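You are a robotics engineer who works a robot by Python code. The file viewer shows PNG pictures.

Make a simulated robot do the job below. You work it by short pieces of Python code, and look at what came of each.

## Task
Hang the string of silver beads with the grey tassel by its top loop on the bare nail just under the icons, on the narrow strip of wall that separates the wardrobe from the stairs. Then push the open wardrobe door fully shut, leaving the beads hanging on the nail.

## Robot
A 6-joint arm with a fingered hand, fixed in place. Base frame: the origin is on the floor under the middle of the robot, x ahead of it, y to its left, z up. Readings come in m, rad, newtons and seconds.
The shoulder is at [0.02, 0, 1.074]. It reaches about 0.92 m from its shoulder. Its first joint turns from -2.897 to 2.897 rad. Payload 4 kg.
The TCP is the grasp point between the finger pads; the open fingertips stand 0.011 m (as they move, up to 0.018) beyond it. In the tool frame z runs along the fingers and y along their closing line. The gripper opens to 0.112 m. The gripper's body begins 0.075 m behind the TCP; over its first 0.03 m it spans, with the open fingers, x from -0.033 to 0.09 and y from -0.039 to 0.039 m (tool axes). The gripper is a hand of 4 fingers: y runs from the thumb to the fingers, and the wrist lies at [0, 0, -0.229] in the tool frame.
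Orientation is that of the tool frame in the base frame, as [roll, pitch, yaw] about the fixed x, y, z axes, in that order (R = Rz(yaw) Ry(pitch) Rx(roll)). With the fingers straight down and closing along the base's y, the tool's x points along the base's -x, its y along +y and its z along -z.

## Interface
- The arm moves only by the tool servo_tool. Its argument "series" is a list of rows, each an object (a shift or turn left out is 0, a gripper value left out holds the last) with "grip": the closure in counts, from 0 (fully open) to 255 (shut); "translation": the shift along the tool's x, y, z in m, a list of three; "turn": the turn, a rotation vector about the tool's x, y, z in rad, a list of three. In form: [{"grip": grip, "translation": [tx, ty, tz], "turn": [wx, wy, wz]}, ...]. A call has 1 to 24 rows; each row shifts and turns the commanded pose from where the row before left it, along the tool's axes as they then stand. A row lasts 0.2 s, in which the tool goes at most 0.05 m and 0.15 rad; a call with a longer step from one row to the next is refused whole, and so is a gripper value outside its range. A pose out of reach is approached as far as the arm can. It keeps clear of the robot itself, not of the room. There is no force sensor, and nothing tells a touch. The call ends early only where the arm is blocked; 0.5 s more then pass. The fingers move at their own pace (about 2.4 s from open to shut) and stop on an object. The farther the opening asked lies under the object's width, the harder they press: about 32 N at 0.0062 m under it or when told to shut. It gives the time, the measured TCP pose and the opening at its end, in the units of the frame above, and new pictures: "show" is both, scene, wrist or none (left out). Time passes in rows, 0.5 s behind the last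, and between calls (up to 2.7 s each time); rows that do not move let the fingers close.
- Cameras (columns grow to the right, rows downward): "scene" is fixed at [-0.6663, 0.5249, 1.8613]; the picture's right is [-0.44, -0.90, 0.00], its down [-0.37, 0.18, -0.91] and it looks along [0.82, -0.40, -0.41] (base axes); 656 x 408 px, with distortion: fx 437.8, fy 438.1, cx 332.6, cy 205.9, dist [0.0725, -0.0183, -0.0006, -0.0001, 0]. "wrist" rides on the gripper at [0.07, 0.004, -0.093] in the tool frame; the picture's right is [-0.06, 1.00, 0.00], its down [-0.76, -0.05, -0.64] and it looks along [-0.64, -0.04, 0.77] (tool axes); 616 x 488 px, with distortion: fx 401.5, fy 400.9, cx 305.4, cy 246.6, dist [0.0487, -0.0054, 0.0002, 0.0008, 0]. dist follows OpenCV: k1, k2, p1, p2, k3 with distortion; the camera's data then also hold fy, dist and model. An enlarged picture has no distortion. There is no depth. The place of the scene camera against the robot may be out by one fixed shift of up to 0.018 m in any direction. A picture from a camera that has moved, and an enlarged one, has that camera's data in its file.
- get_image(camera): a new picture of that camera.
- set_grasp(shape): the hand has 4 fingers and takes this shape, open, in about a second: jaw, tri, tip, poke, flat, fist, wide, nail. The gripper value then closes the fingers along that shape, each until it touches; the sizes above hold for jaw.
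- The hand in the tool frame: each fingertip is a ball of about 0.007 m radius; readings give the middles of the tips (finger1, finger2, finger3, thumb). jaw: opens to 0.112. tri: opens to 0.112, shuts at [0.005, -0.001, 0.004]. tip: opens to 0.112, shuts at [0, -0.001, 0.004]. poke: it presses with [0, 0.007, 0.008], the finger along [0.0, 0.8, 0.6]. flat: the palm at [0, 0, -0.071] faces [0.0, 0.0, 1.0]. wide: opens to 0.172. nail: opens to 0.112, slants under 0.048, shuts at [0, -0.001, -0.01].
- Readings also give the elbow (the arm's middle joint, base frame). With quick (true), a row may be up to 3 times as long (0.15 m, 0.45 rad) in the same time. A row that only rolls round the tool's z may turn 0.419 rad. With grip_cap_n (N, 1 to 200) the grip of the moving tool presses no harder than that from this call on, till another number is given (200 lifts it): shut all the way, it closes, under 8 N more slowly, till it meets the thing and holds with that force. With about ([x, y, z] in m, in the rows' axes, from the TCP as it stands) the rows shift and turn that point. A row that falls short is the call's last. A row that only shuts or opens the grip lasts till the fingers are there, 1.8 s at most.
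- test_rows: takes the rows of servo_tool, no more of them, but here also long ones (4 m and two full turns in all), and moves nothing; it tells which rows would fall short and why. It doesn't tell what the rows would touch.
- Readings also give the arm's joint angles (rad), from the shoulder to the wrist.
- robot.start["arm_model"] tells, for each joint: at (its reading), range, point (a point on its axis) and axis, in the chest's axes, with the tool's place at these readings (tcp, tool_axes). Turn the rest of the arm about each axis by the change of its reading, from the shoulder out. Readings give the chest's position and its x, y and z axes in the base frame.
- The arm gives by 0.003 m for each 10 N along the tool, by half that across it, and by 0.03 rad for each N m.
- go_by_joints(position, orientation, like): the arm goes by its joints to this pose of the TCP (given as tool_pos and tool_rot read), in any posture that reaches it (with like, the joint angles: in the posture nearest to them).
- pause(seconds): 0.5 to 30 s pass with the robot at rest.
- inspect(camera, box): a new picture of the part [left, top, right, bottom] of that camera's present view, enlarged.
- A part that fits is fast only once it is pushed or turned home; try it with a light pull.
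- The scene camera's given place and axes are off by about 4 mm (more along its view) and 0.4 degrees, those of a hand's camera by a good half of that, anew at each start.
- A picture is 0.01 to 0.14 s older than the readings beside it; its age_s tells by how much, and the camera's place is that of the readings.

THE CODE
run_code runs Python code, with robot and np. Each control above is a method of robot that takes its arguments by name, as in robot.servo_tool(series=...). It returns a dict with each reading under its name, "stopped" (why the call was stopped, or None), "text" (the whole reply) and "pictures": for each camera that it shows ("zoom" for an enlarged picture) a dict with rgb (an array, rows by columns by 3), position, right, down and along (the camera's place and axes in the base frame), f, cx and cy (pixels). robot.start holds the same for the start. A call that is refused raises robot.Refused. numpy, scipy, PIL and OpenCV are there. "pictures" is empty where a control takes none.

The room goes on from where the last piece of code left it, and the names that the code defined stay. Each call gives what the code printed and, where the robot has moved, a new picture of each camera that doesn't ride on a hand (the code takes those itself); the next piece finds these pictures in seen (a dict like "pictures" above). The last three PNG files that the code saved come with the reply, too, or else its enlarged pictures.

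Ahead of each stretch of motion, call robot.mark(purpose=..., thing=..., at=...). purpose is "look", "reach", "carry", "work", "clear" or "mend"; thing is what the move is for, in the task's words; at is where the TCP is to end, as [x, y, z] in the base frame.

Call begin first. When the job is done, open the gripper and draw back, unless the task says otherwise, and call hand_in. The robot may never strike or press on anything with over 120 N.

Request:
begin()

```text
The code runs in /workdir/runs/start0.
time: 0.0
tool_pos: [0.2922, 0.0181, 1.2902]
tool_rot: [3.141, -0.001, 3.141]
finger_gap: 0.1119
shape: jaw
fingertips: [[0.0194, 0.0619, 0.0051], [0.0003, 0.0618, 0.005], [-0.0192, 0.0621, 0.0053], [0.0002, -0.0637, 0.0025]]
joint angles: [-0.068, -0.164, 0.0, 1.672, 0.0, 1.632, -1.501]
elbow: [-0.0043, -0.0032, 1.4641]
chest position: [0.0011, -0.0003, 1.0739]
chest axes: [[1.0, 0.0, 0.0], [0.0, 1.0, 0.0], [0.0, 0.0, 1.0]]
at 0 s; pictures: scene
```

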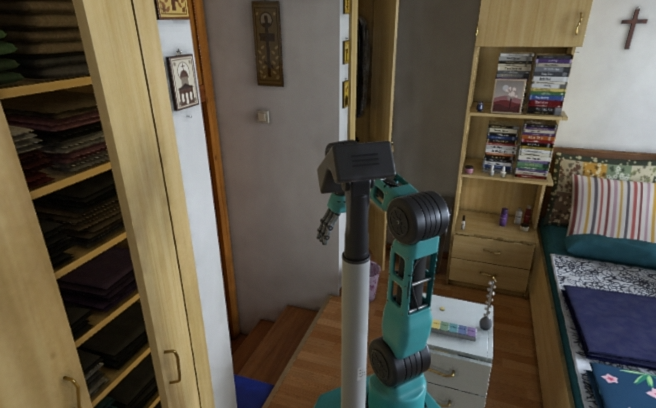

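```python
import json
from PIL import Image
def desc(d,ind=0):
    for k,v in d.items():
        if isinstance(v,dict):
            print(' '*ind+k+':'); desc(v,ind+2)
        elif isinstance(v,np.ndarray) and v.size>30:
            print(' '*ind+k, v.shape)
        else: print(' '*ind+k, v)
desc(robot.start)
r=robot.get_image(camera='scene')
im=Image.fromarray(r['pictures']['scene']['rgb']); im.resize((1312*1,816),Image.LANCZOS).save('s.png')
r=robot.get_image(camera='wrist')
desc(r)
Image.fromarray(r['pictures']['wrist']['rgb']).save('w.png')
```

```text
stopped None
text time: 0.0
tool_pos: [0.2922, 0.0181, 1.2902]
tool_rot: [3.141, -0.001, 3.141]
finger_gap: 0.1119
shape: jaw
fingertips: [[0.0194, 0.0619, 0.0051], [0.0003, 0.0618, 0.005], [-0.0192, 0.0621, 0.0053], [0.0002, -0.0637, 0.0025]]
joint angles: [-0.068, -0.164, 0.0, 1.672, 0.0, 1.632, -1.501]
elbow: [-0.0043, -0.0032, 1.4641]
chest position: [0.0011, -0.0003, 1.0739]
chest axes: [[1.0, 0.0, 0.0], [0.0, 1.0, 0.0], [0.0, 0.0, 1.0]]
time 0.0
tool_pos [0.2922, 0.0181, 1.2902]
tool_rot [3.141, -0.001, 3.141]
finger_gap 0.1119
shape jaw
fingertips [[0.0194, 0.0619, 0.0051], [0.0003, 0.0618, 0.005], [-0.0192, 0.0621, 0.0053], [0.0002, -0.0637, 0.0025]]
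joint angles [-0.068, -0.164, 0.0, 1.672, 0.0, 1.632, -1.501]
elbow [-0.0043, -0.0032, 1.4641]
chest position [0.0011, -0.0003, 1.0739]
chest axes [[1.0, 0.0, 0.0], [0.0, 1.0, 0.0], [0.0, 0.0, 1.0]]
pictures:
  scene:
    position [-0.6663  0.5249  1.8613]
    right [-0.4413 -0.8974  0.    ]
    down [-0.3653  0.1796 -0.9134]
    along [ 0.8197 -0.403  -0.4071]
    f 437.8
    cx 332.6
    cy 205.9
    fy 438.1
    dist [ 0.0725 -0.0183 -0.0006 -0.0001  0.    ]
    model radial
    age_s 0.092
    rgb (408, 656, 3)
  wrist:
    position [0.2221 0.0237 1.3825]
    right [6.42e-02 9.98e-01 5.00e-04]
    down [ 0.7651 -0.0496  0.642 ]
    along [ 0.6407 -0.0408 -0.7668]
    f 401.5
    cx 305.4
    cy 246.6
    fy 400.9
    dist [ 0.0487 -0.0054  0.0002  0.0008  0.    ]
    model radial
    age_s 0.043
    rgb (488, 616, 3)
arm_model:
  at [-0.06894, -0.16319, 0.0, 1.67203, -0.0007, 1.63241, -1.50133]
  range [[-2.86234, 2.86234], [-1.46608, 2.05949], [0.0, 0.0], [0.03491, 2.56563], [-1.46608, 1.46608], [-2.00713, 2.00713], [-3.00197, 3.00197]]
  point [[0.02, 0.0, -0.1647], [0.02, 0.0, 0.0], [0.0011, -0.0013, 0.115], [-0.0063, -0.0018, 0.3894], [0.2143, 0.0134, 0.4404], [0.2916, 0.0188, 0.4452], [0.2917, 0.0188, 0.3752]]
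  axis [[0.0, 0.0, -1.0], [-0.0688, 0.9976, 0.0], [0.0, 0.0, 0.0], [-0.0688, 0.9976, 0.0], [0.0618, 0.0043, -0.9981], [-0.0695, 0.9976, 0.0], [0.0004, 0.0, -1.0]]
  slides [False, False, False, False, False, False, False]
  tcp [0.2917, 0.0188, 0.2165]
  tool_axes [[-1.0, 0.0, -0.0004], [0.0, 1.0, 0.0], [0.0004, 0.0, -1.0]]
stopped None
text taken
taken 
pictures:
  wrist:
    position [0.2221 0.0237 1.3825]
    right [6.42e-02 9.98e-01 5.00e-04]
    down [ 0.7651 -0.0496  0.642 ]
    along [ 0.6407 -0.0408 -0.7668]
    f 401.5
    cx 305.4
    cy 246.6
    fy 400.9
    dist [ 0.0487 -0.0054  0.0002  0.0008  0.    ]
    model radial
    age_s 0.043
    rgb (488, 616, 3)
at 0 s; pictures: s.png, w.png
```

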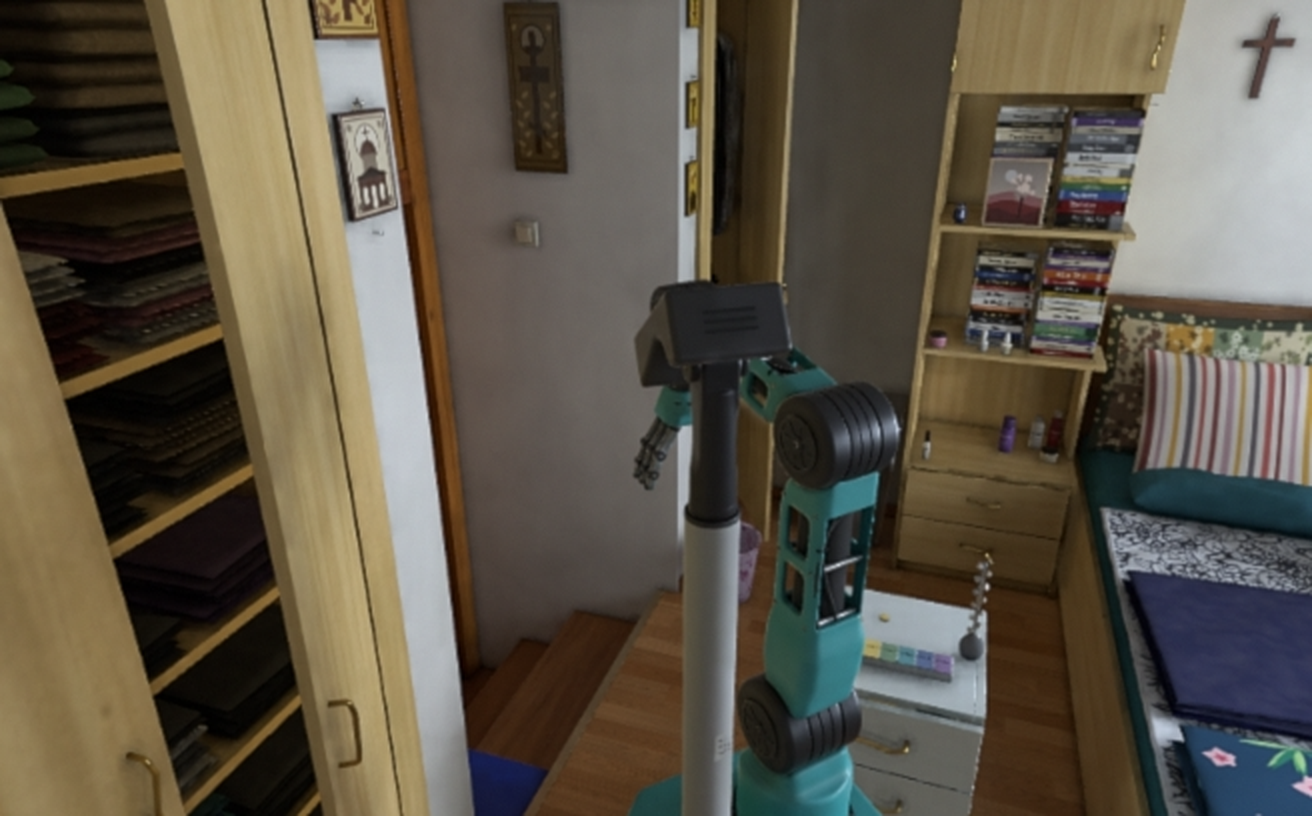

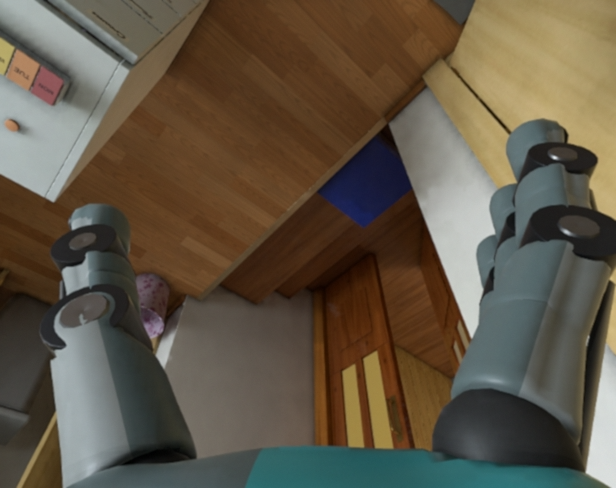

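```python
def zoom(cam,box,name):
    r=robot.inspect(camera=cam,box=box)
    p=r['pictures']['zoom']
    Image.fromarray(p['rgb']).save(name)
    print(name,p['rgb'].shape,{k:v for k,v in p.items() if k!='rgb'})
    return p
zb=zoom('scene',[440,265,530,345],'zb.png')
zn=zoom('scene',[160,85,220,135],'zn.png')
zc=zoom('scene',[410,260,530,408],'zc.png')
```

```text
zb.png (412, 656, 3) {'position': array([-0.6663,  0.5249,  1.8613]), 'right': array([-0.4413, -0.8974,  0.    ]), 'down': array([-0.3653,  0.1796, -0.9134]), 'along': array([ 0.8197, -0.403 , -0.4071]), 'f': 2272.0, 'cx': -452.7, 'cy': -302.5, 'age_s': 0.092}
zn.png (412, 656, 3) {'position': array([-0.6663,  0.5249,  1.8613]), 'right': array([-0.4413, -0.8974,  0.    ]), 'down': array([-0.3653,  0.1796, -0.9134]), 'along': array([ 0.8197, -0.403 , -0.4071]), 'f': 3628.7, 'cx': 1496.0, 'cy': 990.9, 'age_s': 0.092}
zc.png (412, 656, 3) {'position': array([-0.6663,  0.5249,  1.8613]), 'right': array([-0.4413, -0.8974,  0.    ]), 'down': array([-0.3653,  0.1796, -0.9134]), 'along': array([ 0.8197, -0.403 , -0.4071]), 'f': 1238.0, 'cx': -54.9, 'cy': -150.9, 'age_s': 0.092}
at 0 s; pictures: zb.png, zn.png, zc.png
```

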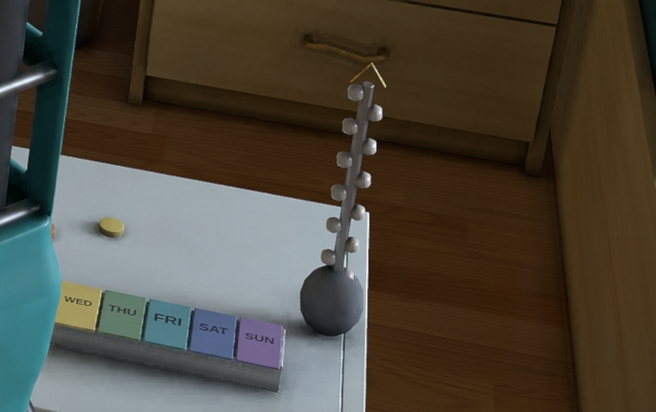

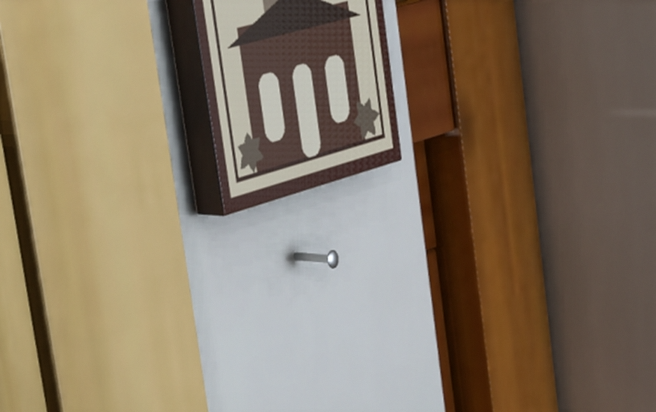

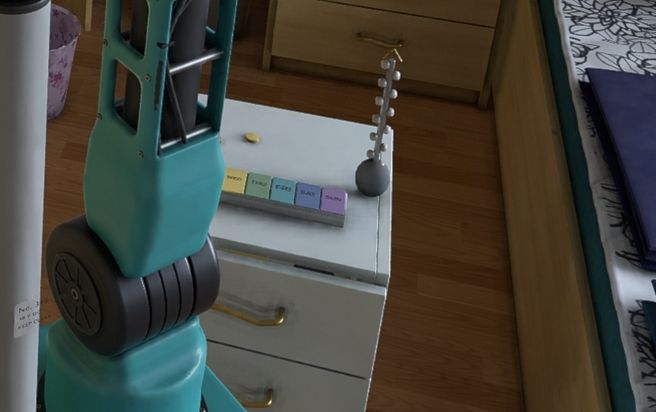

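```python
z1=zoom('scene',[473,268,513,294],'z1.png')
z2=zoom('scene',[455,295,515,335],'z2.png')
z3=zoom('scene',[170,104,206,127],'z3.png')
```

```text
z1.png (412, 656, 3) {'position': array([-0.6663,  0.5249,  1.8613]), 'right': array([-0.4413, -0.8974,  0.    ]), 'down': array([-0.3653,  0.1796, -0.9134]), 'along': array([ 0.8197, -0.403 , -0.4071]), 'f': 6955.9, 'cx': -2192.4, 'cy': -974.0, 'age_s': 0.092}
z2.png (412, 656, 3) {'position': array([-0.6663,  0.5249,  1.8613]), 'right': array([-0.4413, -0.8974,  0.    ]), 'down': array([-0.3653,  0.1796, -0.9134]), 'along': array([ 0.8197, -0.403 , -0.4071]), 'f': 4521.3, 'cx': -1226.3, 'cy': -907.2, 'age_s': 0.092}
z3.png (412, 656, 3) {'position': array([-0.6663,  0.5249,  1.8613]), 'right': array([-0.4413, -0.8974,  0.    ]), 'down': array([-0.3653,  0.1796, -0.9134]), 'along': array([ 0.8197, -0.403 , -0.4071]), 'f': 7064.6, 'cx': 2636.1, 'cy': 1647.6, 'age_s': 0.092}
at 0 s; pictures: z1.png, z2.png, z3.png
```

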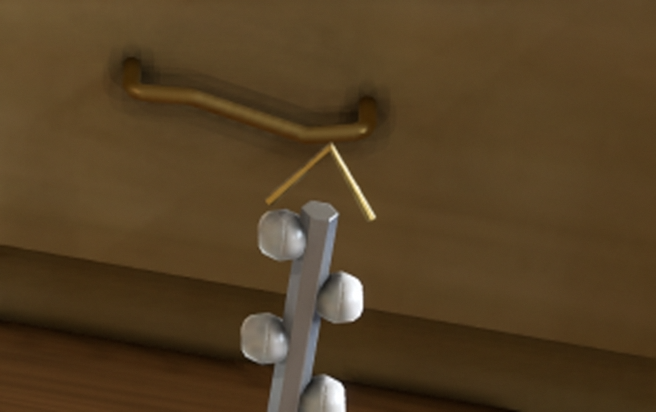

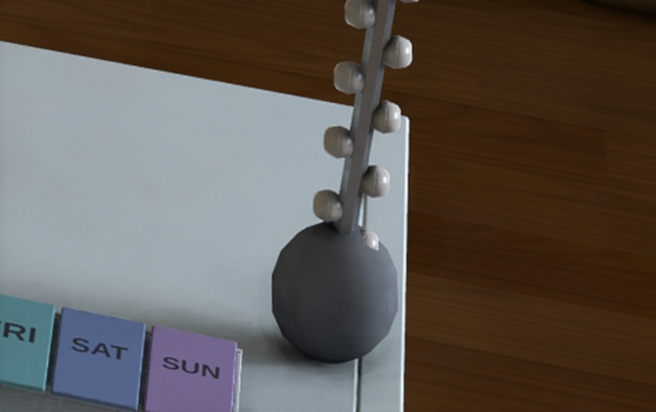

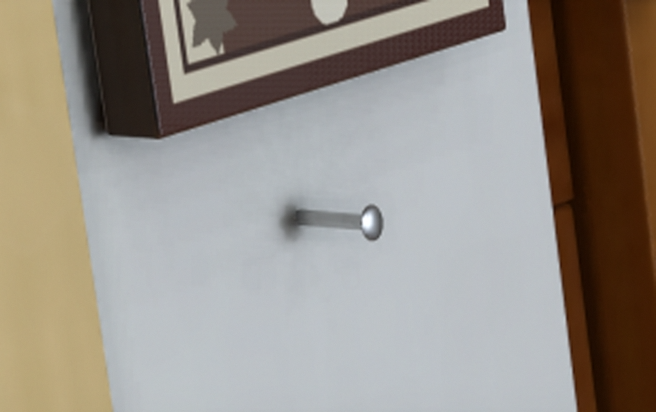

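```python
import cv2
from scipy.spatial.transform import Rotation as Rot
np.set_printoptions(precision=4,suppress=True)
def ray(p,u,v):
    f=p['f']; fy=p.get('fy',f)
    if 'dist' in p and p['dist'] is not None:
        K=np.array([[f,0,p['cx']],[0,fy,p['cy']],[0,0,1.]])
        x,y=cv2.undistortPoints(np.array([[[u,v]]],float),K,np.array(p['dist'],float))[0,0]
    else:
        x,y=(u-p['cx'])/f,(v-p['cy'])/fy
    d=x*np.array(p['right'])+y*np.array(p['down'])+np.array(p['along'])
    return np.array(p['position'],float),d/np.linalg.norm(d)
def proj(p,P):
    q=np.array(P,float)-np.array(p['position'])
    c=np.array([q@np.array(p['right']),q@np.array(p['down']),q@np.array(p['along'])])
    x,y=c[0]/c[2],c[1]/c[2]
    if 'dist' in p and p['dist'] is not None:
        k1,k2,p1,p2,k3=p['dist']; r2=x*x+y*y; s=1+k1*r2+k2*r2*r2+k3*r2**3
        x,y=x*s+2*p1*x*y+p2*(r2+2*x*x), y*s+p1*(r2+2*y*y)+2*p2*x*y
    return np.array([p['f']*x+p['cx'],p.get('fy',p['f'])*y+p['cy']])
def tri(*rays):
    A=np.zeros((3,3));b=np.zeros(3)
    for o,d in rays:
        M=np.eye(3)-np.outer(d,d);A+=M;b+=M@o
    P=np.linalg.solve(A,b)
    return P,[float(np.linalg.norm((np.eye(3)-np.outer(d,d))@(P-o))) for o,d in rays]
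def onz(r,z):
    o,d=r; return o+d*(z-o[2])/d[2]
def onplane(r,P0,n):
    o,d=r; n=np.array(n); return o+d*((np.array(P0)-o)@n)/(d@n)
S0=robot.start['pictures']['scene']; W0=robot.start['pictures']['wrist']
zw1=zoom('wrist',[0,0,220,210],'zw1.png')
zw2=zoom('wrist',[340,0,616,220],'zw2.png')
zs=zoom('scene',[0,280,280,408],'zs.png')
for uv in [(203,298),(385,122),(430,85),(465,25)]:
    print(uv,onz(ray(W0,*uv),0))
for uv in [(663/2,592/2),(527/2,812/2),(1058/2,597/2),(1090/2,816/2),(898/2,568/2)]:
    print(uv,onz(ray(S0,*uv),0))
```

```text
zw1.png (488, 616, 3) {'position': array([0.2221, 0.0237, 1.3825]), 'right': array([0.0642, 0.998 , 0.0005]), 'down': array([ 0.7651, -0.0496,  0.642 ]), 'along': array([ 0.6407, -0.0408, -0.7668]), 'f': 947.3, 'cx': 727.7, 'cy': 572.1, 'age_s': 0.043}
zw2.png (488, 616, 3) {'position': array([0.2221, 0.0237, 1.3825]), 'right': array([0.0642, 0.998 , 0.0005]), 'down': array([ 0.7651, -0.0496,  0.642 ]), 'along': array([ 0.6407, -0.0408, -0.7668]), 'f': 903.1, 'cx': -70.1, 'cy': 546.0, 'age_s': 0.043}
zs.png (412, 656, 3) {'position': array([-0.6663,  0.5249,  1.8613]), 'right': array([-0.4413, -0.8974,  0.    ]), 'down': array([-0.3653,  0.1796, -0.9134]), 'along': array([ 0.8197, -0.403 , -0.4071]), 'f': 1065.7, 'cx': 782.0, 'cy': -85.2, 'age_s': 0.092}
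(203, 298) [ 1.6797 -0.5835  0.    ]
(385, 122) [0.8197 0.2687 0.    ]
(430, 85) [0.7031 0.4087 0.    ]
(465, 25) [0.534  0.4881 0.    ]
(331.5, 296.0) [ 1.6691 -0.6146  0.    ]
(263.5, 406.0) [0.9803 0.1095 0.    ]
(529.0, 298.5) [ 1.0438 -1.8495  0.    ]
(545.0, 408.0) [ 0.3512 -1.1739  0.    ]
(449.0, 284.0) [ 1.4227 -1.465   0.    ]
at 0 s; pictures: zw1.png, zw2.png, zs.png
```

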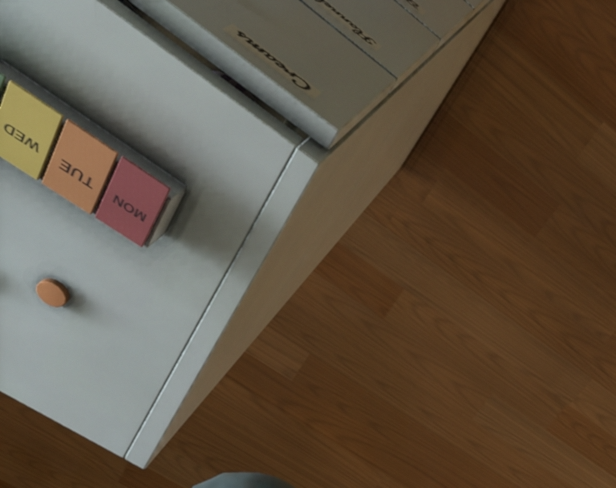

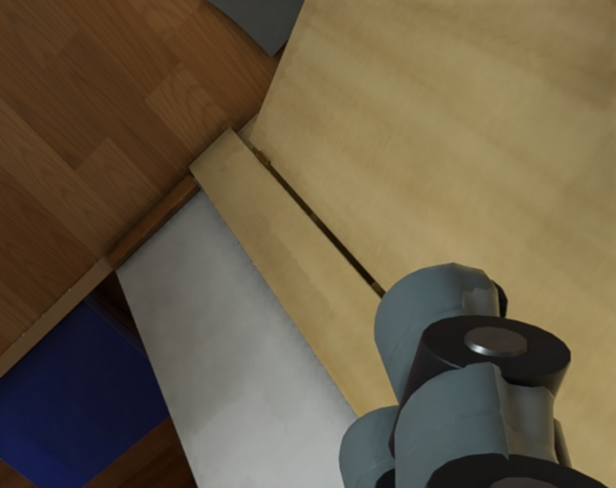

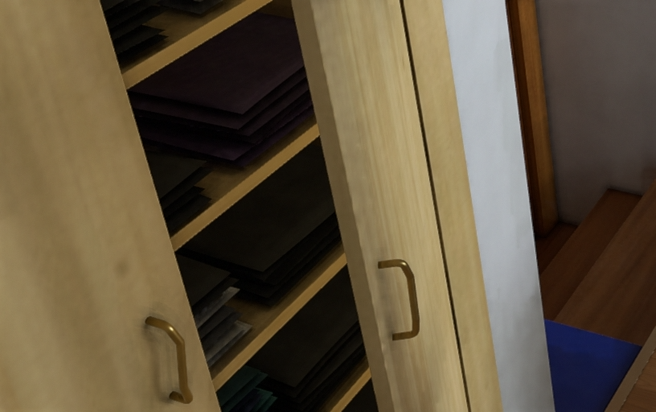

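```python
def vline(*rays):
    # xy intersection of vertical planes containing the rays
    A=[];b=[]
    for o,d in rays:
        n=np.array([-d[1],d[0]]);n/=np.linalg.norm(n);A.append(n);b.append(n@o[:2])
    x=np.linalg.lstsq(np.array(A),np.array(b),rcond=None)[0]
    return x,np.array(A)@x-np.array(b)
print('wall right edge',vline(ray(zs,552,410),ray(zs,508,2),ray(z3,578,410),ray(z3,527,2),ray(zw2,117,270),ray(zw2,197,486)))
print('wardrobe edge',vline(ray(zs,502,410),ray(zs,441,2),ray(z3,113,410),ray(z3,54,2),ray(zw2,190,168),ray(zw2,355,415)))
print('hinge gap',vline(ray(zs,467,410),ray(zs,402,2),ray(zw2,270,168),ray(zw2,382,292)))
print(onz(ray(zw2,117,270),0),onz(ray(zw2,190,168),0),onz(ray(zw2,231,128),0))
# pill box WED corners
print('WED',tri(ray(zb,78,300),ray(zw1,22,137)))
print('WED corner',tri(ray(zb,101,289),ray(zw1,-3,158)))
for z in (0.03,0.06,0.1): print('door bottom',z,onz(ray(zw2,252,142),z),onz(ray(zw2,305,0),z))
```

```text
wall right edge (array([0.8054, 0.2729]), array([-0.0034,  0.0046, -0.0005, -0.0008, -0.0021,  0.0021]))
wardrobe edge (array([0.6746, 0.3784]), array([ 0.0001, -0.0008,  0.0002,  0.0004, -0.0018,  0.0018]))
hinge gap (array([0.6192, 0.4338]), array([-0.0016,  0.0016,  0.0001, -0.0001]))
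[0.8254 0.2837 0.    ] [0.6747 0.3807 0.    ] [0.6224 0.4329 0.    ]
WED (array([ 0.3571, -0.4056,  0.7881]), [0.0025659425461099796, 0.0025659425461099588])
WED corner (array([ 0.3706, -0.4376,  0.776 ]), [0.0038143119508765194, 0.003814311950876597])
door bottom 0.03 [0.6345 0.4566 0.03  ] [0.462  0.4965 0.03  ]
door bottom 0.06 [0.6254 0.447  0.06  ] [0.4567 0.4861 0.06  ]
door bottom 0.1 [0.6132 0.4342 0.1   ] [0.4496 0.4721 0.1   ]
at 0 s; pictures: none, as the robot has not moved
```

```python
nw=np.array([-0.7071,-0.7071,0]); Pw=np.array([0.805,0.273,0])
nb=onplane(ray(z3,294,217),Pw,nw); print('nail base',nb)
tw=np.array([0.7071,-0.7071,0])
nh=onplane(ray(z3,372,222),nb,tw); print('nail head',nh,nh-nb)
print('icon bottom',onplane(ray(z3,106,134),Pw,nw))
for z in (0.755,0.765,0.775):
    c=onz(ray(z2,335,293),z+0.026)
    o=np.array(S0['position']); n=c-o; n[2]=0;n/=np.linalg.norm(n)
    print(z,'tassel',c,'dist',np.linalg.norm(c-o),'w',125/4521*((c-o)@S0['along']))
    for nm,pp,uv in [('rodtop',z1,(320,211)),('apex',z1,(332,146)),('L',z1,(267,202)),('R',z1,(373,219)),('rodbot',z2,(347,232)),('bead',z1,(281,235)),('bead',z1,(340,297)),('bead',z1,(264,338))]:
        print('  ',nm,onplane(ray(pp,*uv),c,n))
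    print('corner',onz(ray(z2,409,118),z),onz(ray(zw1,146,467),z),onz(ray(zw1,326,152),z),onz(ray(zc,389,285),z))
```

```text
nail base [0.7457 0.3323 1.5597]
nail head [0.7332 0.3198 1.56  ] [-0.0125 -0.0125  0.0003]
icon bottom [0.7096 0.3684 1.5859]
0.755 tassel [ 0.2822 -0.5814  0.781 ] dist 1.8140364043177928 w 0.04598416416023851
   rodtop [ 0.283  -0.5807  0.9681]
   apex [ 0.2829 -0.5808  0.9856]
   L [ 0.2918 -0.5733  0.9675]
   R [ 0.2744 -0.5881  0.9689]
   rodbot [ 0.2819 -0.5817  0.8088]
   bead [ 0.2886 -0.576   0.9597]
   bead [ 0.2775 -0.5855  0.9467]
   bead [ 0.2885 -0.5761  0.9315]
corner [ 0.3734 -0.7122  0.755 ] [ 0.6086 -0.4614  0.755 ] [ 0.3857 -0.24    0.755 ] [ 0.1426 -0.4794  0.755 ]
0.765 tassel [ 0.2735 -0.5712  0.791 ] dist 1.797244435380296 w 0.04555850310164147
   rodtop [ 0.2743 -0.5705  0.9764]
   apex [ 0.2742 -0.5706  0.9937]
   L [ 0.2829 -0.5631  0.9758]
   R [ 0.2657 -0.5778  0.9772]
   rodbot [ 0.2731 -0.5715  0.8186]
   bead [ 0.2798 -0.5658  0.968 ]
   bead [ 0.2687 -0.5753  0.9552]
   bead [ 0.2797 -0.5659  0.9401]
corner [ 0.364  -0.7011  0.765 ] [ 0.6025 -0.4537  0.765 ] [ 0.3831 -0.2358  0.765 ] [ 0.1353 -0.4703  0.765 ]
0.775 tassel [ 0.2647 -0.5609  0.801 ] dist 1.780452466442799 w 0.04513284204304442
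   rodtop [ 0.2655 -0.5603  0.9846]
   apex [ 0.2654 -0.5604  1.0018]
   L [ 0.274  -0.5529  0.9841]
   R [ 0.257  -0.5675  0.9855]
   rodbot [ 0.2643 -0.5612  0.8283]
   bead [ 0.2709 -0.5556  0.9764]
   bead [ 0.26   -0.565   0.9636]
   bead [ 0.2708 -0.5557  0.9487]
corner [ 0.3546 -0.6899  0.775 ] [ 0.5963 -0.446   0.775 ] [ 0.3805 -0.2316  0.775 ] [ 0.128  -0.4613  0.775 ]
at 0 s; pictures: none, as the robot has not moved
```

```python
from scipy.optimize import least_squares
AM=robot.start['arm_model']; CH=np.array([0.0,0.0,1.0739])
q0=np.array(AM['at']); RNG=np.array(AM['range']); PT=np.array(AM['point']); AX=np.array(AM['axis'])
R0=np.array(AM['tool_axes']).T
def fk(q,full=False):
    R=np.eye(3);t=np.zeros(3);pts=[]
    for i in range(7):
        pts.append(R@PT[i]+t+CH)
        if i==2: continue
        a=AX[i]/np.linalg.norm(AX[i])
        Ri=Rot.from_rotvec(a*(q[i]-q0[i])).as_matrix()
        ti=PT[i]-Ri@PT[i]
        t=R@ti+t;R=R@Ri
    p=R@np.array(AM['tcp'])+t+CH
    return (p,R@R0,np.array(pts)) if full else (p,R@R0)
IDX=[0,1,3,4,5,6]
def ik(p,R,qi):
    def f(x):
        q=np.zeros(7);q[IDX]=x
        pp,RR=fk(q)
        return np.r_[pp-p,0.3*Rot.from_matrix(RR@R.T).as_rotvec()]
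    x0=np.clip(np.array(qi)[IDX],RNG[IDX,0]+1e-4,RNG[IDX,1]-1e-4)
    s=least_squares(f,x0,bounds=(RNG[IDX,0],RNG[IDX,1]))
    q=np.zeros(7);q[IDX]=s.x
    return q,np.linalg.norm(s.fun)
def Rhand(az,pit,up=True,roll=0):
    az,pit=np.radians([az,pit])
    z=np.array([np.cos(az)*np.cos(pit),np.sin(az)*np.cos(pit),np.sin(pit)])
    x=np.array([-np.cos(az)*np.sin(pit),-np.sin(az)*np.sin(pit),np.cos(pit)])
    if not up: x=-x
    R=np.c_[x,np.cross(z,x),z]
    return R@Rot.from_rotvec([0,0,np.radians(roll)]).as_matrix()
print(fk(q0))
rng=np.random.default_rng(0)
def iks(p,R,n=8):
    out=[]
    for k in range(n):
        qi=RNG[:,0]+(RNG[:,1]-RNG[:,0])*rng.random(7); qi[0]=-np.arctan2(p[1],p[0])
        q,e=ik(p,R,qi)
        if e<1e-4 and not any(np.abs(q-o).max()<0.02 for o in out): out.append(q)
    return out
for L in (0.05,0.08,0.11):
  for pit in (10,20,30):
    for az in (45,35,25):
        p=np.array([0.7457,0.3323,1.565-L])+nw*(0.010+L*0.09)
        print('wall',L,pit,az,[q.round(2).tolist() for q in iks(p,Rhand(az,pit,False),5)])
for L in (0.05,0.11):
  for pit in (15,25,35):
    for az in (-45,-55,-65):
        p=np.array([0.274,-0.571,0.994-L])
        print('pick',L,pit,az,[q.round(2).tolist() for q in iks(p,Rhand(az,pit,False),8)])
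```

```text
(array([0.2917, 0.0188, 1.2904]), array([[-1.    ,  0.    ,  0.0004],
       [ 0.    ,  1.    ,  0.    ],
       [-0.0004,  0.    , -1.    ]]))
wall 0.05 10 45 []
wall 0.05 10 35 []
wall 0.05 10 25 [[-0.41, 0.74, 0.0, 0.47, -0.02, 0.18, -1.56]]
wall 0.05 20 45 []
wall 0.05 20 35 [[-0.32, 0.75, 0.0, 0.59, -0.28, -0.13, -1.5]]
wall 0.05 20 25 [[-0.42, 0.7, 0.0, 0.69, -0.02, -0.17, -1.57]]
wall 0.05 30 45 [[-0.25, 0.95, 0.0, 0.28, -0.47, -0.23, -1.4]]
wall 0.05 30 35 [[-0.33, 0.78, 0.0, 0.66, -0.27, -0.39, -1.53]]
wall 0.05 30 25 [[-0.42, 0.74, 0.0, 0.73, -0.02, -0.43, -1.57]]
wall 0.08 10 45 []
wall 0.08 10 35 [[-0.31, 0.7, 0.0, 0.67, -0.3, 0.02, -1.51]]
wall 0.08 10 25 [[-0.41, 0.65, 0.0, 0.76, -0.02, -0.01, -1.57]]
wall 0.08 20 45 [[-0.22, 0.81, 0.0, 0.57, -0.53, -0.19, -1.47]]
wall 0.08 20 35 [[-0.31, 0.69, 0.0, 0.81, -0.29, -0.28, -1.55]]
wall 0.08 20 25 [[-0.41, 0.66, 0.0, 0.87, -0.02, -0.31, -1.57]]
wall 0.08 30 45 [[-0.24, 0.84, 0.0, 0.64, -0.52, -0.44, -1.52]]
wall 0.08 30 35 [[-0.32, 0.74, 0.0, 0.84, -0.29, -0.53, -1.57]]
wall 0.08 30 25 [[-0.41, 0.71, 0.0, 0.9, -0.02, -0.56, -1.57]]
wall 0.11 10 45 [[-0.21, 0.76, 0.0, 0.64, -0.57, -0.03, -1.48]]
wall 0.11 10 35 [[-0.3, 0.65, 0.0, 0.87, -0.31, -0.12, -1.55]]
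wall 0.11 10 25 [[-0.41, 0.61, 0.0, 0.93, -0.03, -0.15, -1.57]]
wall 0.11 20 45 [[-0.22, 0.76, 0.0, 0.78, -0.56, -0.32, -1.55]]
wall 0.11 20 35 [[-0.31, 0.67, 0.0, 0.96, -0.31, -0.4, -1.59]]
wall 0.11 20 25 [[-0.41, 0.64, 0.0, 1.01, -0.03, -0.43, -1.57]]
wall 0.11 30 45 [[-0.23, 0.81, 0.0, 0.8, -0.57, -0.56, -1.6]]
wall 0.11 30 35 [[-0.31, 0.73, 0.0, 0.97, -0.32, -0.64, -1.61]]
wall 0.11 30 25 [[-0.41, 0.7, 0.0, 1.02, -0.03, -0.67, -1.58]]
pick 0.05 15 -45 []
pick 0.05 15 -55 [[1.15, 1.22, 0.0, 1.95, 0.58, -1.91, -0.97]]
pick 0.05 15 -65 [[1.15, 1.18, 0.0, 1.98, 0.06, -1.86, -1.51]]
pick 0.05 25 -45 []
pick 0.05 25 -55 []
pick 0.05 25 -65 []
pick 0.05 35 -45 []
pick 0.05 35 -55 []
pick 0.05 35 -65 []
pick 0.11 15 -45 []
pick 0.11 15 -55 [[1.16, 1.37, 0.0, 1.83, 0.54, -1.95, -1.01]]
pick 0.11 15 -65 [[1.15, 1.34, 0.0, 1.87, 0.05, -1.9, -1.52]]
pick 0.11 25 -45 []
pick 0.11 25 -55 []
pick 0.11 25 -65 []
pick 0.11 35 -45 []
pick 0.11 35 -55 []
pick 0.11 35 -65 []
at 0 s; pictures: none, as the robot has not moved
```

```python
ST={'p':np.array(robot.start['tool_pos']),'R':Rot.from_euler('xyz',robot.start['tool_rot']).as_matrix(),'q':np.array(robot.start['joint angles'])}
CMD={'p':ST['p'].copy(),'R':ST['R'].copy()}
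LOG=[]
def upd(r):
    ST['p']=np.array(r['tool_pos']);ST['R']=Rot.from_euler('xyz',r['tool_rot']).as_matrix();ST['q']=np.array(r['joint angles'])
    ST['tips']=np.array(r['fingertips']);ST['gap']=r['finger_gap'];LOG.append(dict(ST))
def mkrows(poses,grips=None):
    rows=[];p,R=CMD['p'],CMD['R']
    for i,(p2,R2) in enumerate(poses):
        row={'translation':(R.T@(p2-p)).tolist(),'turn':Rot.from_matrix(R.T@R2).as_rotvec().tolist()}
        if grips is not None and grips[i] is not None: row['grip']=float(grips[i])
        rows.append(row);p,R=p2,R2
    return rows
def stats(rows): return len(rows),max(np.linalg.norm(r['translation']) for r in rows),max(np.linalg.norm(r['turn']) for r in rows)
def run(poses,grips=None,show='none',**kw):
    rows=mkrows(poses,grips)
    r=robot.servo_tool(series=rows,show=show,**kw); upd(r)
    CMD['p'],CMD['R']=poses[-1][0].copy(),poses[-1][1].copy()
    print('stopped',r['stopped'],'t',r['time'],'p',ST['p'],'perr',ST['p']-CMD['p'],'rerr',Rot.from_matrix(ST['R']@CMD['R'].T).as_rotvec(),'\nq',ST['q'],'gap',ST['gap'],'tips',ST['tips'].tolist())
    if r['stopped']: print(r['text'])
    return r
def ease(n,a=0.25):
    t=np.linspace(0,1,2001);v=np.minimum(1,np.minimum(t,1-t)/a);s=np.cumsum(v);s=(s-s[0])/(s[-1]-s[0])
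    return np.interp(np.arange(1,n+1)/n,t,s)
def jpath(p,R,n,qi=None):
    qa,ea=ik(CMD['p'],CMD['R'],ST['q']); qb,eb=ik(p,R,qa if qi is None else qi)
    print('ik',qa,ea,qb,eb)
    P=[fk(qa+(qb-qa)*s) for s in ease(n)]
    P[-1]=(np.array(p,float),R); return P
def lpath(p,R,n,p0=None,R0_=None,e=True):
    p0=CMD['p'] if p0 is None else p0; Ra=CMD['R'] if R0_ is None else R0_
    w=Rot.from_matrix(Ra.T@R).as_rotvec()
    return [(p0+(np.array(p)-p0)*s,Ra@Rot.from_rotvec(w*s).as_matrix()) for s in (ease(n) if e else np.arange(1,n+1)/n)]
def polar(r,az,z): return np.array([0.02+r*np.cos(np.radians(az)),r*np.sin(np.radians(az)),z])
def camat(p,R):
    Rs=Rot.from_euler('xyz',robot.start['tool_rot']).as_matrix(); ps=np.array(robot.start['tool_pos'])
    c=dict(W0); c.pop('rgb')
    c['position']=p+R@Rs.T@(np.array(W0['position'])-ps)
    for k in('right','down','along'): c[k]=R@Rs.T@np.array(W0[k])
    return c
p1=polar(0.42,-48,1.18);R1=Rhand(-48,-72,False)
P=jpath(p1,R1,13,qi=np.array([0.84,0.3,0,1.6,0,1,-1.57]))
rows=mkrows(P);print(stats(rows));print(robot.test_rows(series=rows)['text'])
c=camat(p1,R1)
for X in ([0.274,-0.571,0.994],[0.274,-0.571,0.765],[0.357,-0.4056,0.788],[0.26,-0.51,0.788],[0.135,-0.47,0.765]): print(proj(c,X))
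for uv in [(238,317),(285,326),(278,371),(234,361)]: print(onz(ray(zb,*uv),0.788))
B=np.array([0.274,-0.571,0.994])
for az in(-52,-55,-58,-62):
  for pit in (10,14,18):
    R=Rhand(az,pit,False);p=B-[0,0,0.075]-R[:,2]*0.007
    q,e=ik(p,R,[1.15,1.3,0,1.9,0.3,-1.9,-1.2])
    Rw=Rot.from_rotvec(np.radians(7)*np.array([-0.707,0.707,0])).as_matrix()@Rot.from_euler('z',90.5,degrees=True).as_matrix()
    pw=nb+nw*0.012+[0,0,0.011]+Rw@(p-B)
    q2,e2=ik(pw,Rw@R,[-0.3,0.7,0,0.7,-0.3,0,-1.5])
    print(az,pit,q.round(2),round(e,4),'|',pw,q2.round(2),round(e2,4),'margin',round(0.694-np.sqrt(0.39**2+0.304**2+2*0.39*0.304*np.cos(q2[3]-0.219)),4))
```

```text
ik [-0.0688 -0.1613  0.      1.671   0.0104  1.6329 -1.5119] 7.685321860080472e-13 [ 0.8377  0.0385  0.      1.8646 -0.      0.9244 -1.5709] 2.183037484034127e-11
(13, np.float64(0.04012623911780492), np.float64(0.09186246649113855))
every row is in reach
fingertips at the last pose, as now bent (base frame): [[0.336, -0.258, 1.17], [0.348, -0.271, 1.176], [0.36, -0.285, 1.182], [0.254, -0.355, 1.178]]
[ 99.8843 179.2084]
[146.0349  34.2873]
[282.5697 -29.3966]
[149.356  -6.507]
[  18.5661 -167.1489]
[ 0.2921 -0.5005  0.788 ]
[ 0.2697 -0.5239  0.788 ]
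[ 0.2354 -0.4859  0.788 ]
[ 0.257  -0.4655  0.788 ]
-52 10 [ 1.15  1.26  0.    1.95  0.79 -1.91 -0.76] 0.0 | [0.7253 0.313  1.4959] [-0.25  0.83  0.    0.24 -0.46  0.4  -1.37] 0.0017 margin 0.0001
-52 14 [ 1.17  1.29  0.    1.91  0.7  -1.97 -0.85] 0.0 | [0.7253 0.313  1.4954] [-0.26  0.73  0.    0.52 -0.42  0.17 -1.45] 0.0 margin 0.0079
-52 18 [ 1.17  1.32  0.    1.87  0.62 -2.01 -0.92] 0.0028 | [0.7254 0.3131 1.4949] [-0.26  0.7   0.    0.65 -0.41  0.02 -1.49] 0.0 margin 0.0155
-55 10 [ 1.15  1.24  0.    1.97  0.65 -1.88 -0.91] 0.0 | [0.7251 0.3133 1.4959] [-0.28  0.74  0.    0.44 -0.35  0.31 -1.46] 0.0 margin 0.0042
-55 14 [ 1.16  1.27  0.    1.94  0.56 -1.94 -0.99] 0.0 | [0.7251 0.3133 1.4954] [-0.29  0.68  0.    0.61 -0.34  0.13 -1.5 ] 0.0 margin 0.0132
-55 18 [ 1.17  1.31  0.    1.89  0.5  -1.99 -1.05] 0.0 | [0.7252 0.3133 1.4949] [-0.29  0.66  0.    0.71 -0.33 -0.01 -1.53] 0.0 margin 0.0206
-58 10 [ 1.14  1.22  0.    1.99  0.49 -1.85 -1.08] 0.0 | [0.7249 0.3136 1.4959] [-0.32  0.69  0.    0.54 -0.26  0.27 -1.51] 0.0 margin 0.0087
-58 14 [ 1.15  1.26  0.    1.95  0.42 -1.91 -1.14] 0.0 | [0.7249 0.3136 1.4954] [-0.32  0.66  0.    0.67 -0.25  0.11 -1.54] 0.0 margin 0.0174
-58 18 [ 1.16  1.29  0.    1.91  0.37 -1.97 -1.18] 0.0 | [0.725  0.3136 1.4949] [-0.32  0.64  0.    0.76 -0.25 -0.03 -1.55] 0.0 margin 0.0246
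-62 10 [ 1.14  1.2   0.    2.    0.25 -1.82 -1.32] 0.0 | [0.7246 0.314  1.4959] [-0.36  0.66  0.    0.61 -0.14  0.24 -1.56] 0.0 margin 0.0127
-62 14 [ 1.15  1.24  0.    1.97  0.21 -1.89 -1.35] 0.0 | [0.7247 0.314  1.4954] [-0.36  0.63  0.    0.72 -0.14  0.09 -1.58] 0.0 margin 0.0212
-62 18 [ 1.16  1.28  0.    1.92  0.19 -1.95 -1.37] 0.0 | [0.7248 0.314  1.4949] [-0.36  0.62  0.    0.8  -0.14 -0.05 -1.58] 0.0 margin 0.0283
at 0 s; pictures: scene
```

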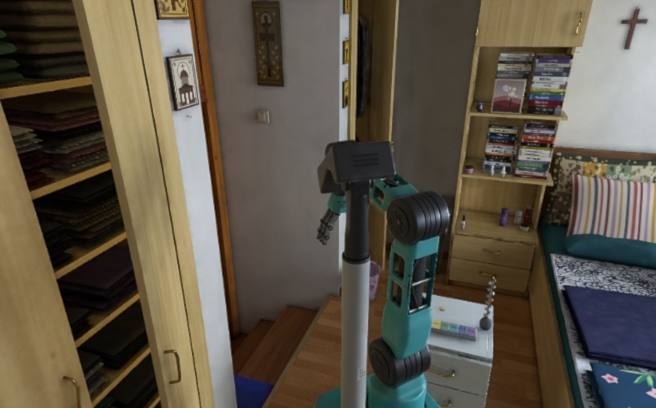

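```python
p1=polar(0.40,-55,1.19);R1=Rhand(-55,-76,False)
P=jpath(p1,R1,13,qi=np.array([0.96,0.3,0,1.6,0,1,-1.57]))
print(stats(mkrows(P)))
robot.mark(purpose='reach',thing='string of silver beads',at=[0.272,-0.566,0.92])
r=run(P,show='both')
W1=r['pictures']['wrist'];S1=r['pictures']['scene'];ST1=dict(ST)
Image.fromarray(W1['rgb']).resize((1232,976),Image.LANCZOS).save('w1.png')
```

```text
ik [-0.0688 -0.1613  0.      1.671   0.0104  1.6329 -1.5119] 7.685321860080472e-13 [ 0.9599  0.0199  0.      1.838   0.      1.0394 -1.5709] 4.260103013730175e-11
(13, np.float64(0.04229662334202276), np.float64(0.1016296062514268))
stopped None t 3.0 p [ 0.2502 -0.3275  1.1908] perr [0.0008 0.0002 0.0008] rerr [ 0.0047 -0.0009 -0.0018] 
q [ 0.958  0.023  0.     1.833 -0.003  1.045 -1.564] gap 0.1119 tips [[0.0194, 0.0619, 0.0051], [0.0003, 0.0618, 0.005], [-0.0192, 0.0621, 0.0053], [0.0002, -0.0637, 0.0025]]
at 3 s; pictures: scene, w1.png
```

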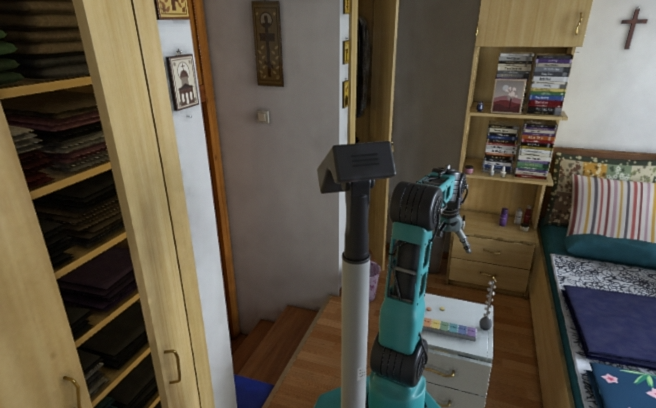

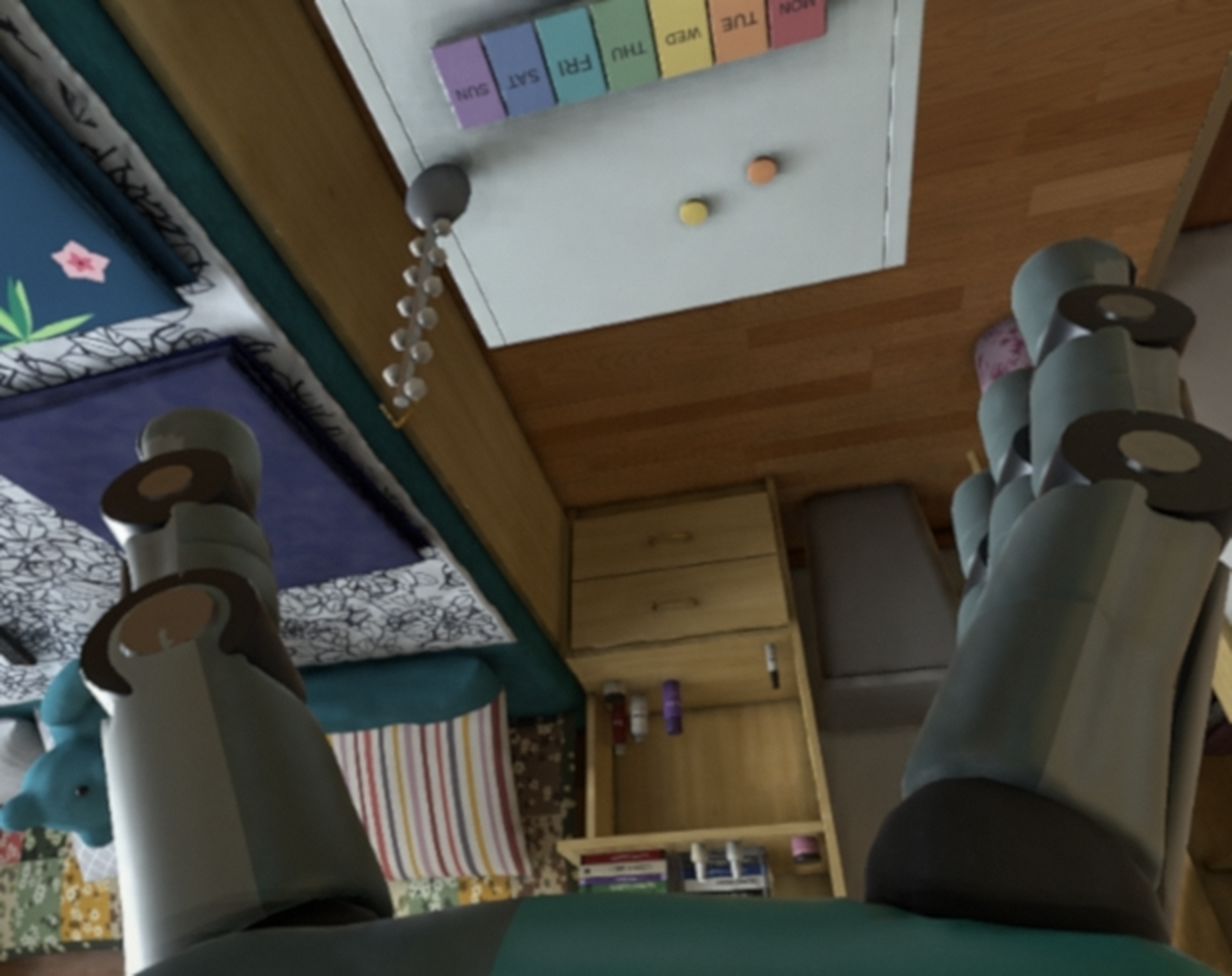

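```python
a1=zoom('wrist',[130,70,300,225],'a1.png')
a2=zoom('wrist',[165,170,240,225],'a2.png')
a3=zoom('wrist',[205,0,475,190],'a3.png')
```

```text
a1.png (488, 616, 3) {'position': array([ 0.2017, -0.2509,  1.2634]), 'right': array([0.854 , 0.5199, 0.0201]), 'down': array([ 0.2941, -0.5142,  0.8057]), 'along': array([ 0.4292, -0.6821, -0.592 ]), 'f': 1272.8, 'cx': 592.2, 'cy': 555.6, 'age_s': 0.039}
a2.png (488, 616, 3) {'position': array([ 0.2017, -0.2509,  1.2634]), 'right': array([0.854 , 0.5199, 0.0201]), 'down': array([ 0.2941, -0.5142,  0.8057]), 'along': array([ 0.4292, -0.6821, -0.592 ]), 'f': 3321.4, 'cx': 1155.5, 'cy': 649.1, 'age_s': 0.039}
a3.png (488, 616, 3) {'position': array([ 0.2017, -0.2509,  1.2634]), 'right': array([0.854 , 0.5199, 0.0201]), 'down': array([ 0.2941, -0.5142,  0.8057]), 'along': array([ 0.4292, -0.6821, -0.592 ]), 'f': 923.0, 'cx': 229.9, 'cy': 561.3, 'age_s': 0.039}
at 3 s; pictures: a1.png, a2.png, a3.png
```

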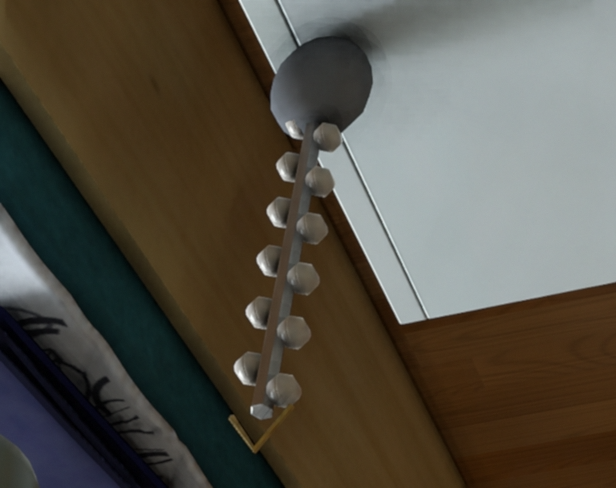

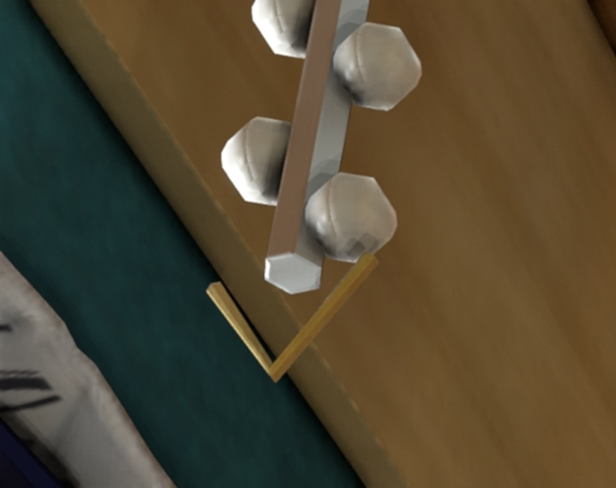

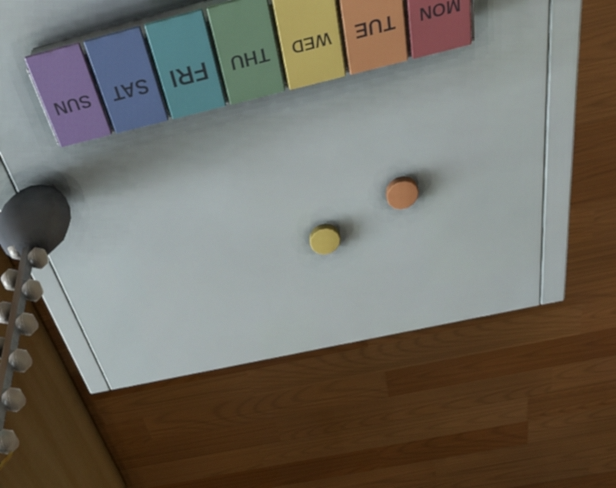

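```python
b1=zoom('scene',[415,285,505,345],'b1.png')
b2=zoom('scene',[435,205,495,260],'b2.png')
b3=zoom('wrist',[260,225,450,450],'b3.png')
```

```text
b1.png (412, 656, 3) {'position': array([-0.6663,  0.5249,  1.8613]), 'right': array([-0.4413, -0.8974,  0.    ]), 'down': array([-0.3653,  0.1796, -0.9134]), 'along': array([ 0.8197, -0.403 , -0.4071]), 'f': 3018.2, 'cx': -540.7, 'cy': -538.6, 'age_s': 0.088}
b2.png (412, 656, 3) {'position': array([-0.6663,  0.5249,  1.8613]), 'right': array([-0.4413, -0.8974,  0.    ]), 'down': array([-0.3653,  0.1796, -0.9134]), 'along': array([ 0.8197, -0.403 , -0.4071]), 'f': 3295.4, 'cx': -661.2, 'cy': 6.5, 'age_s': 0.088}
b3.png (488, 616, 3) {'position': array([ 0.2017, -0.2509,  1.2634]), 'right': array([0.854 , 0.5199, 0.0201]), 'down': array([ 0.2941, -0.5142,  0.8057]), 'along': array([ 0.4292, -0.6821, -0.592 ]), 'f': 879.0, 'cx': 200.4, 'cy': 47.2, 'age_s': 0.039}
at 3 s; pictures: b1.png, b2.png, b3.png
```

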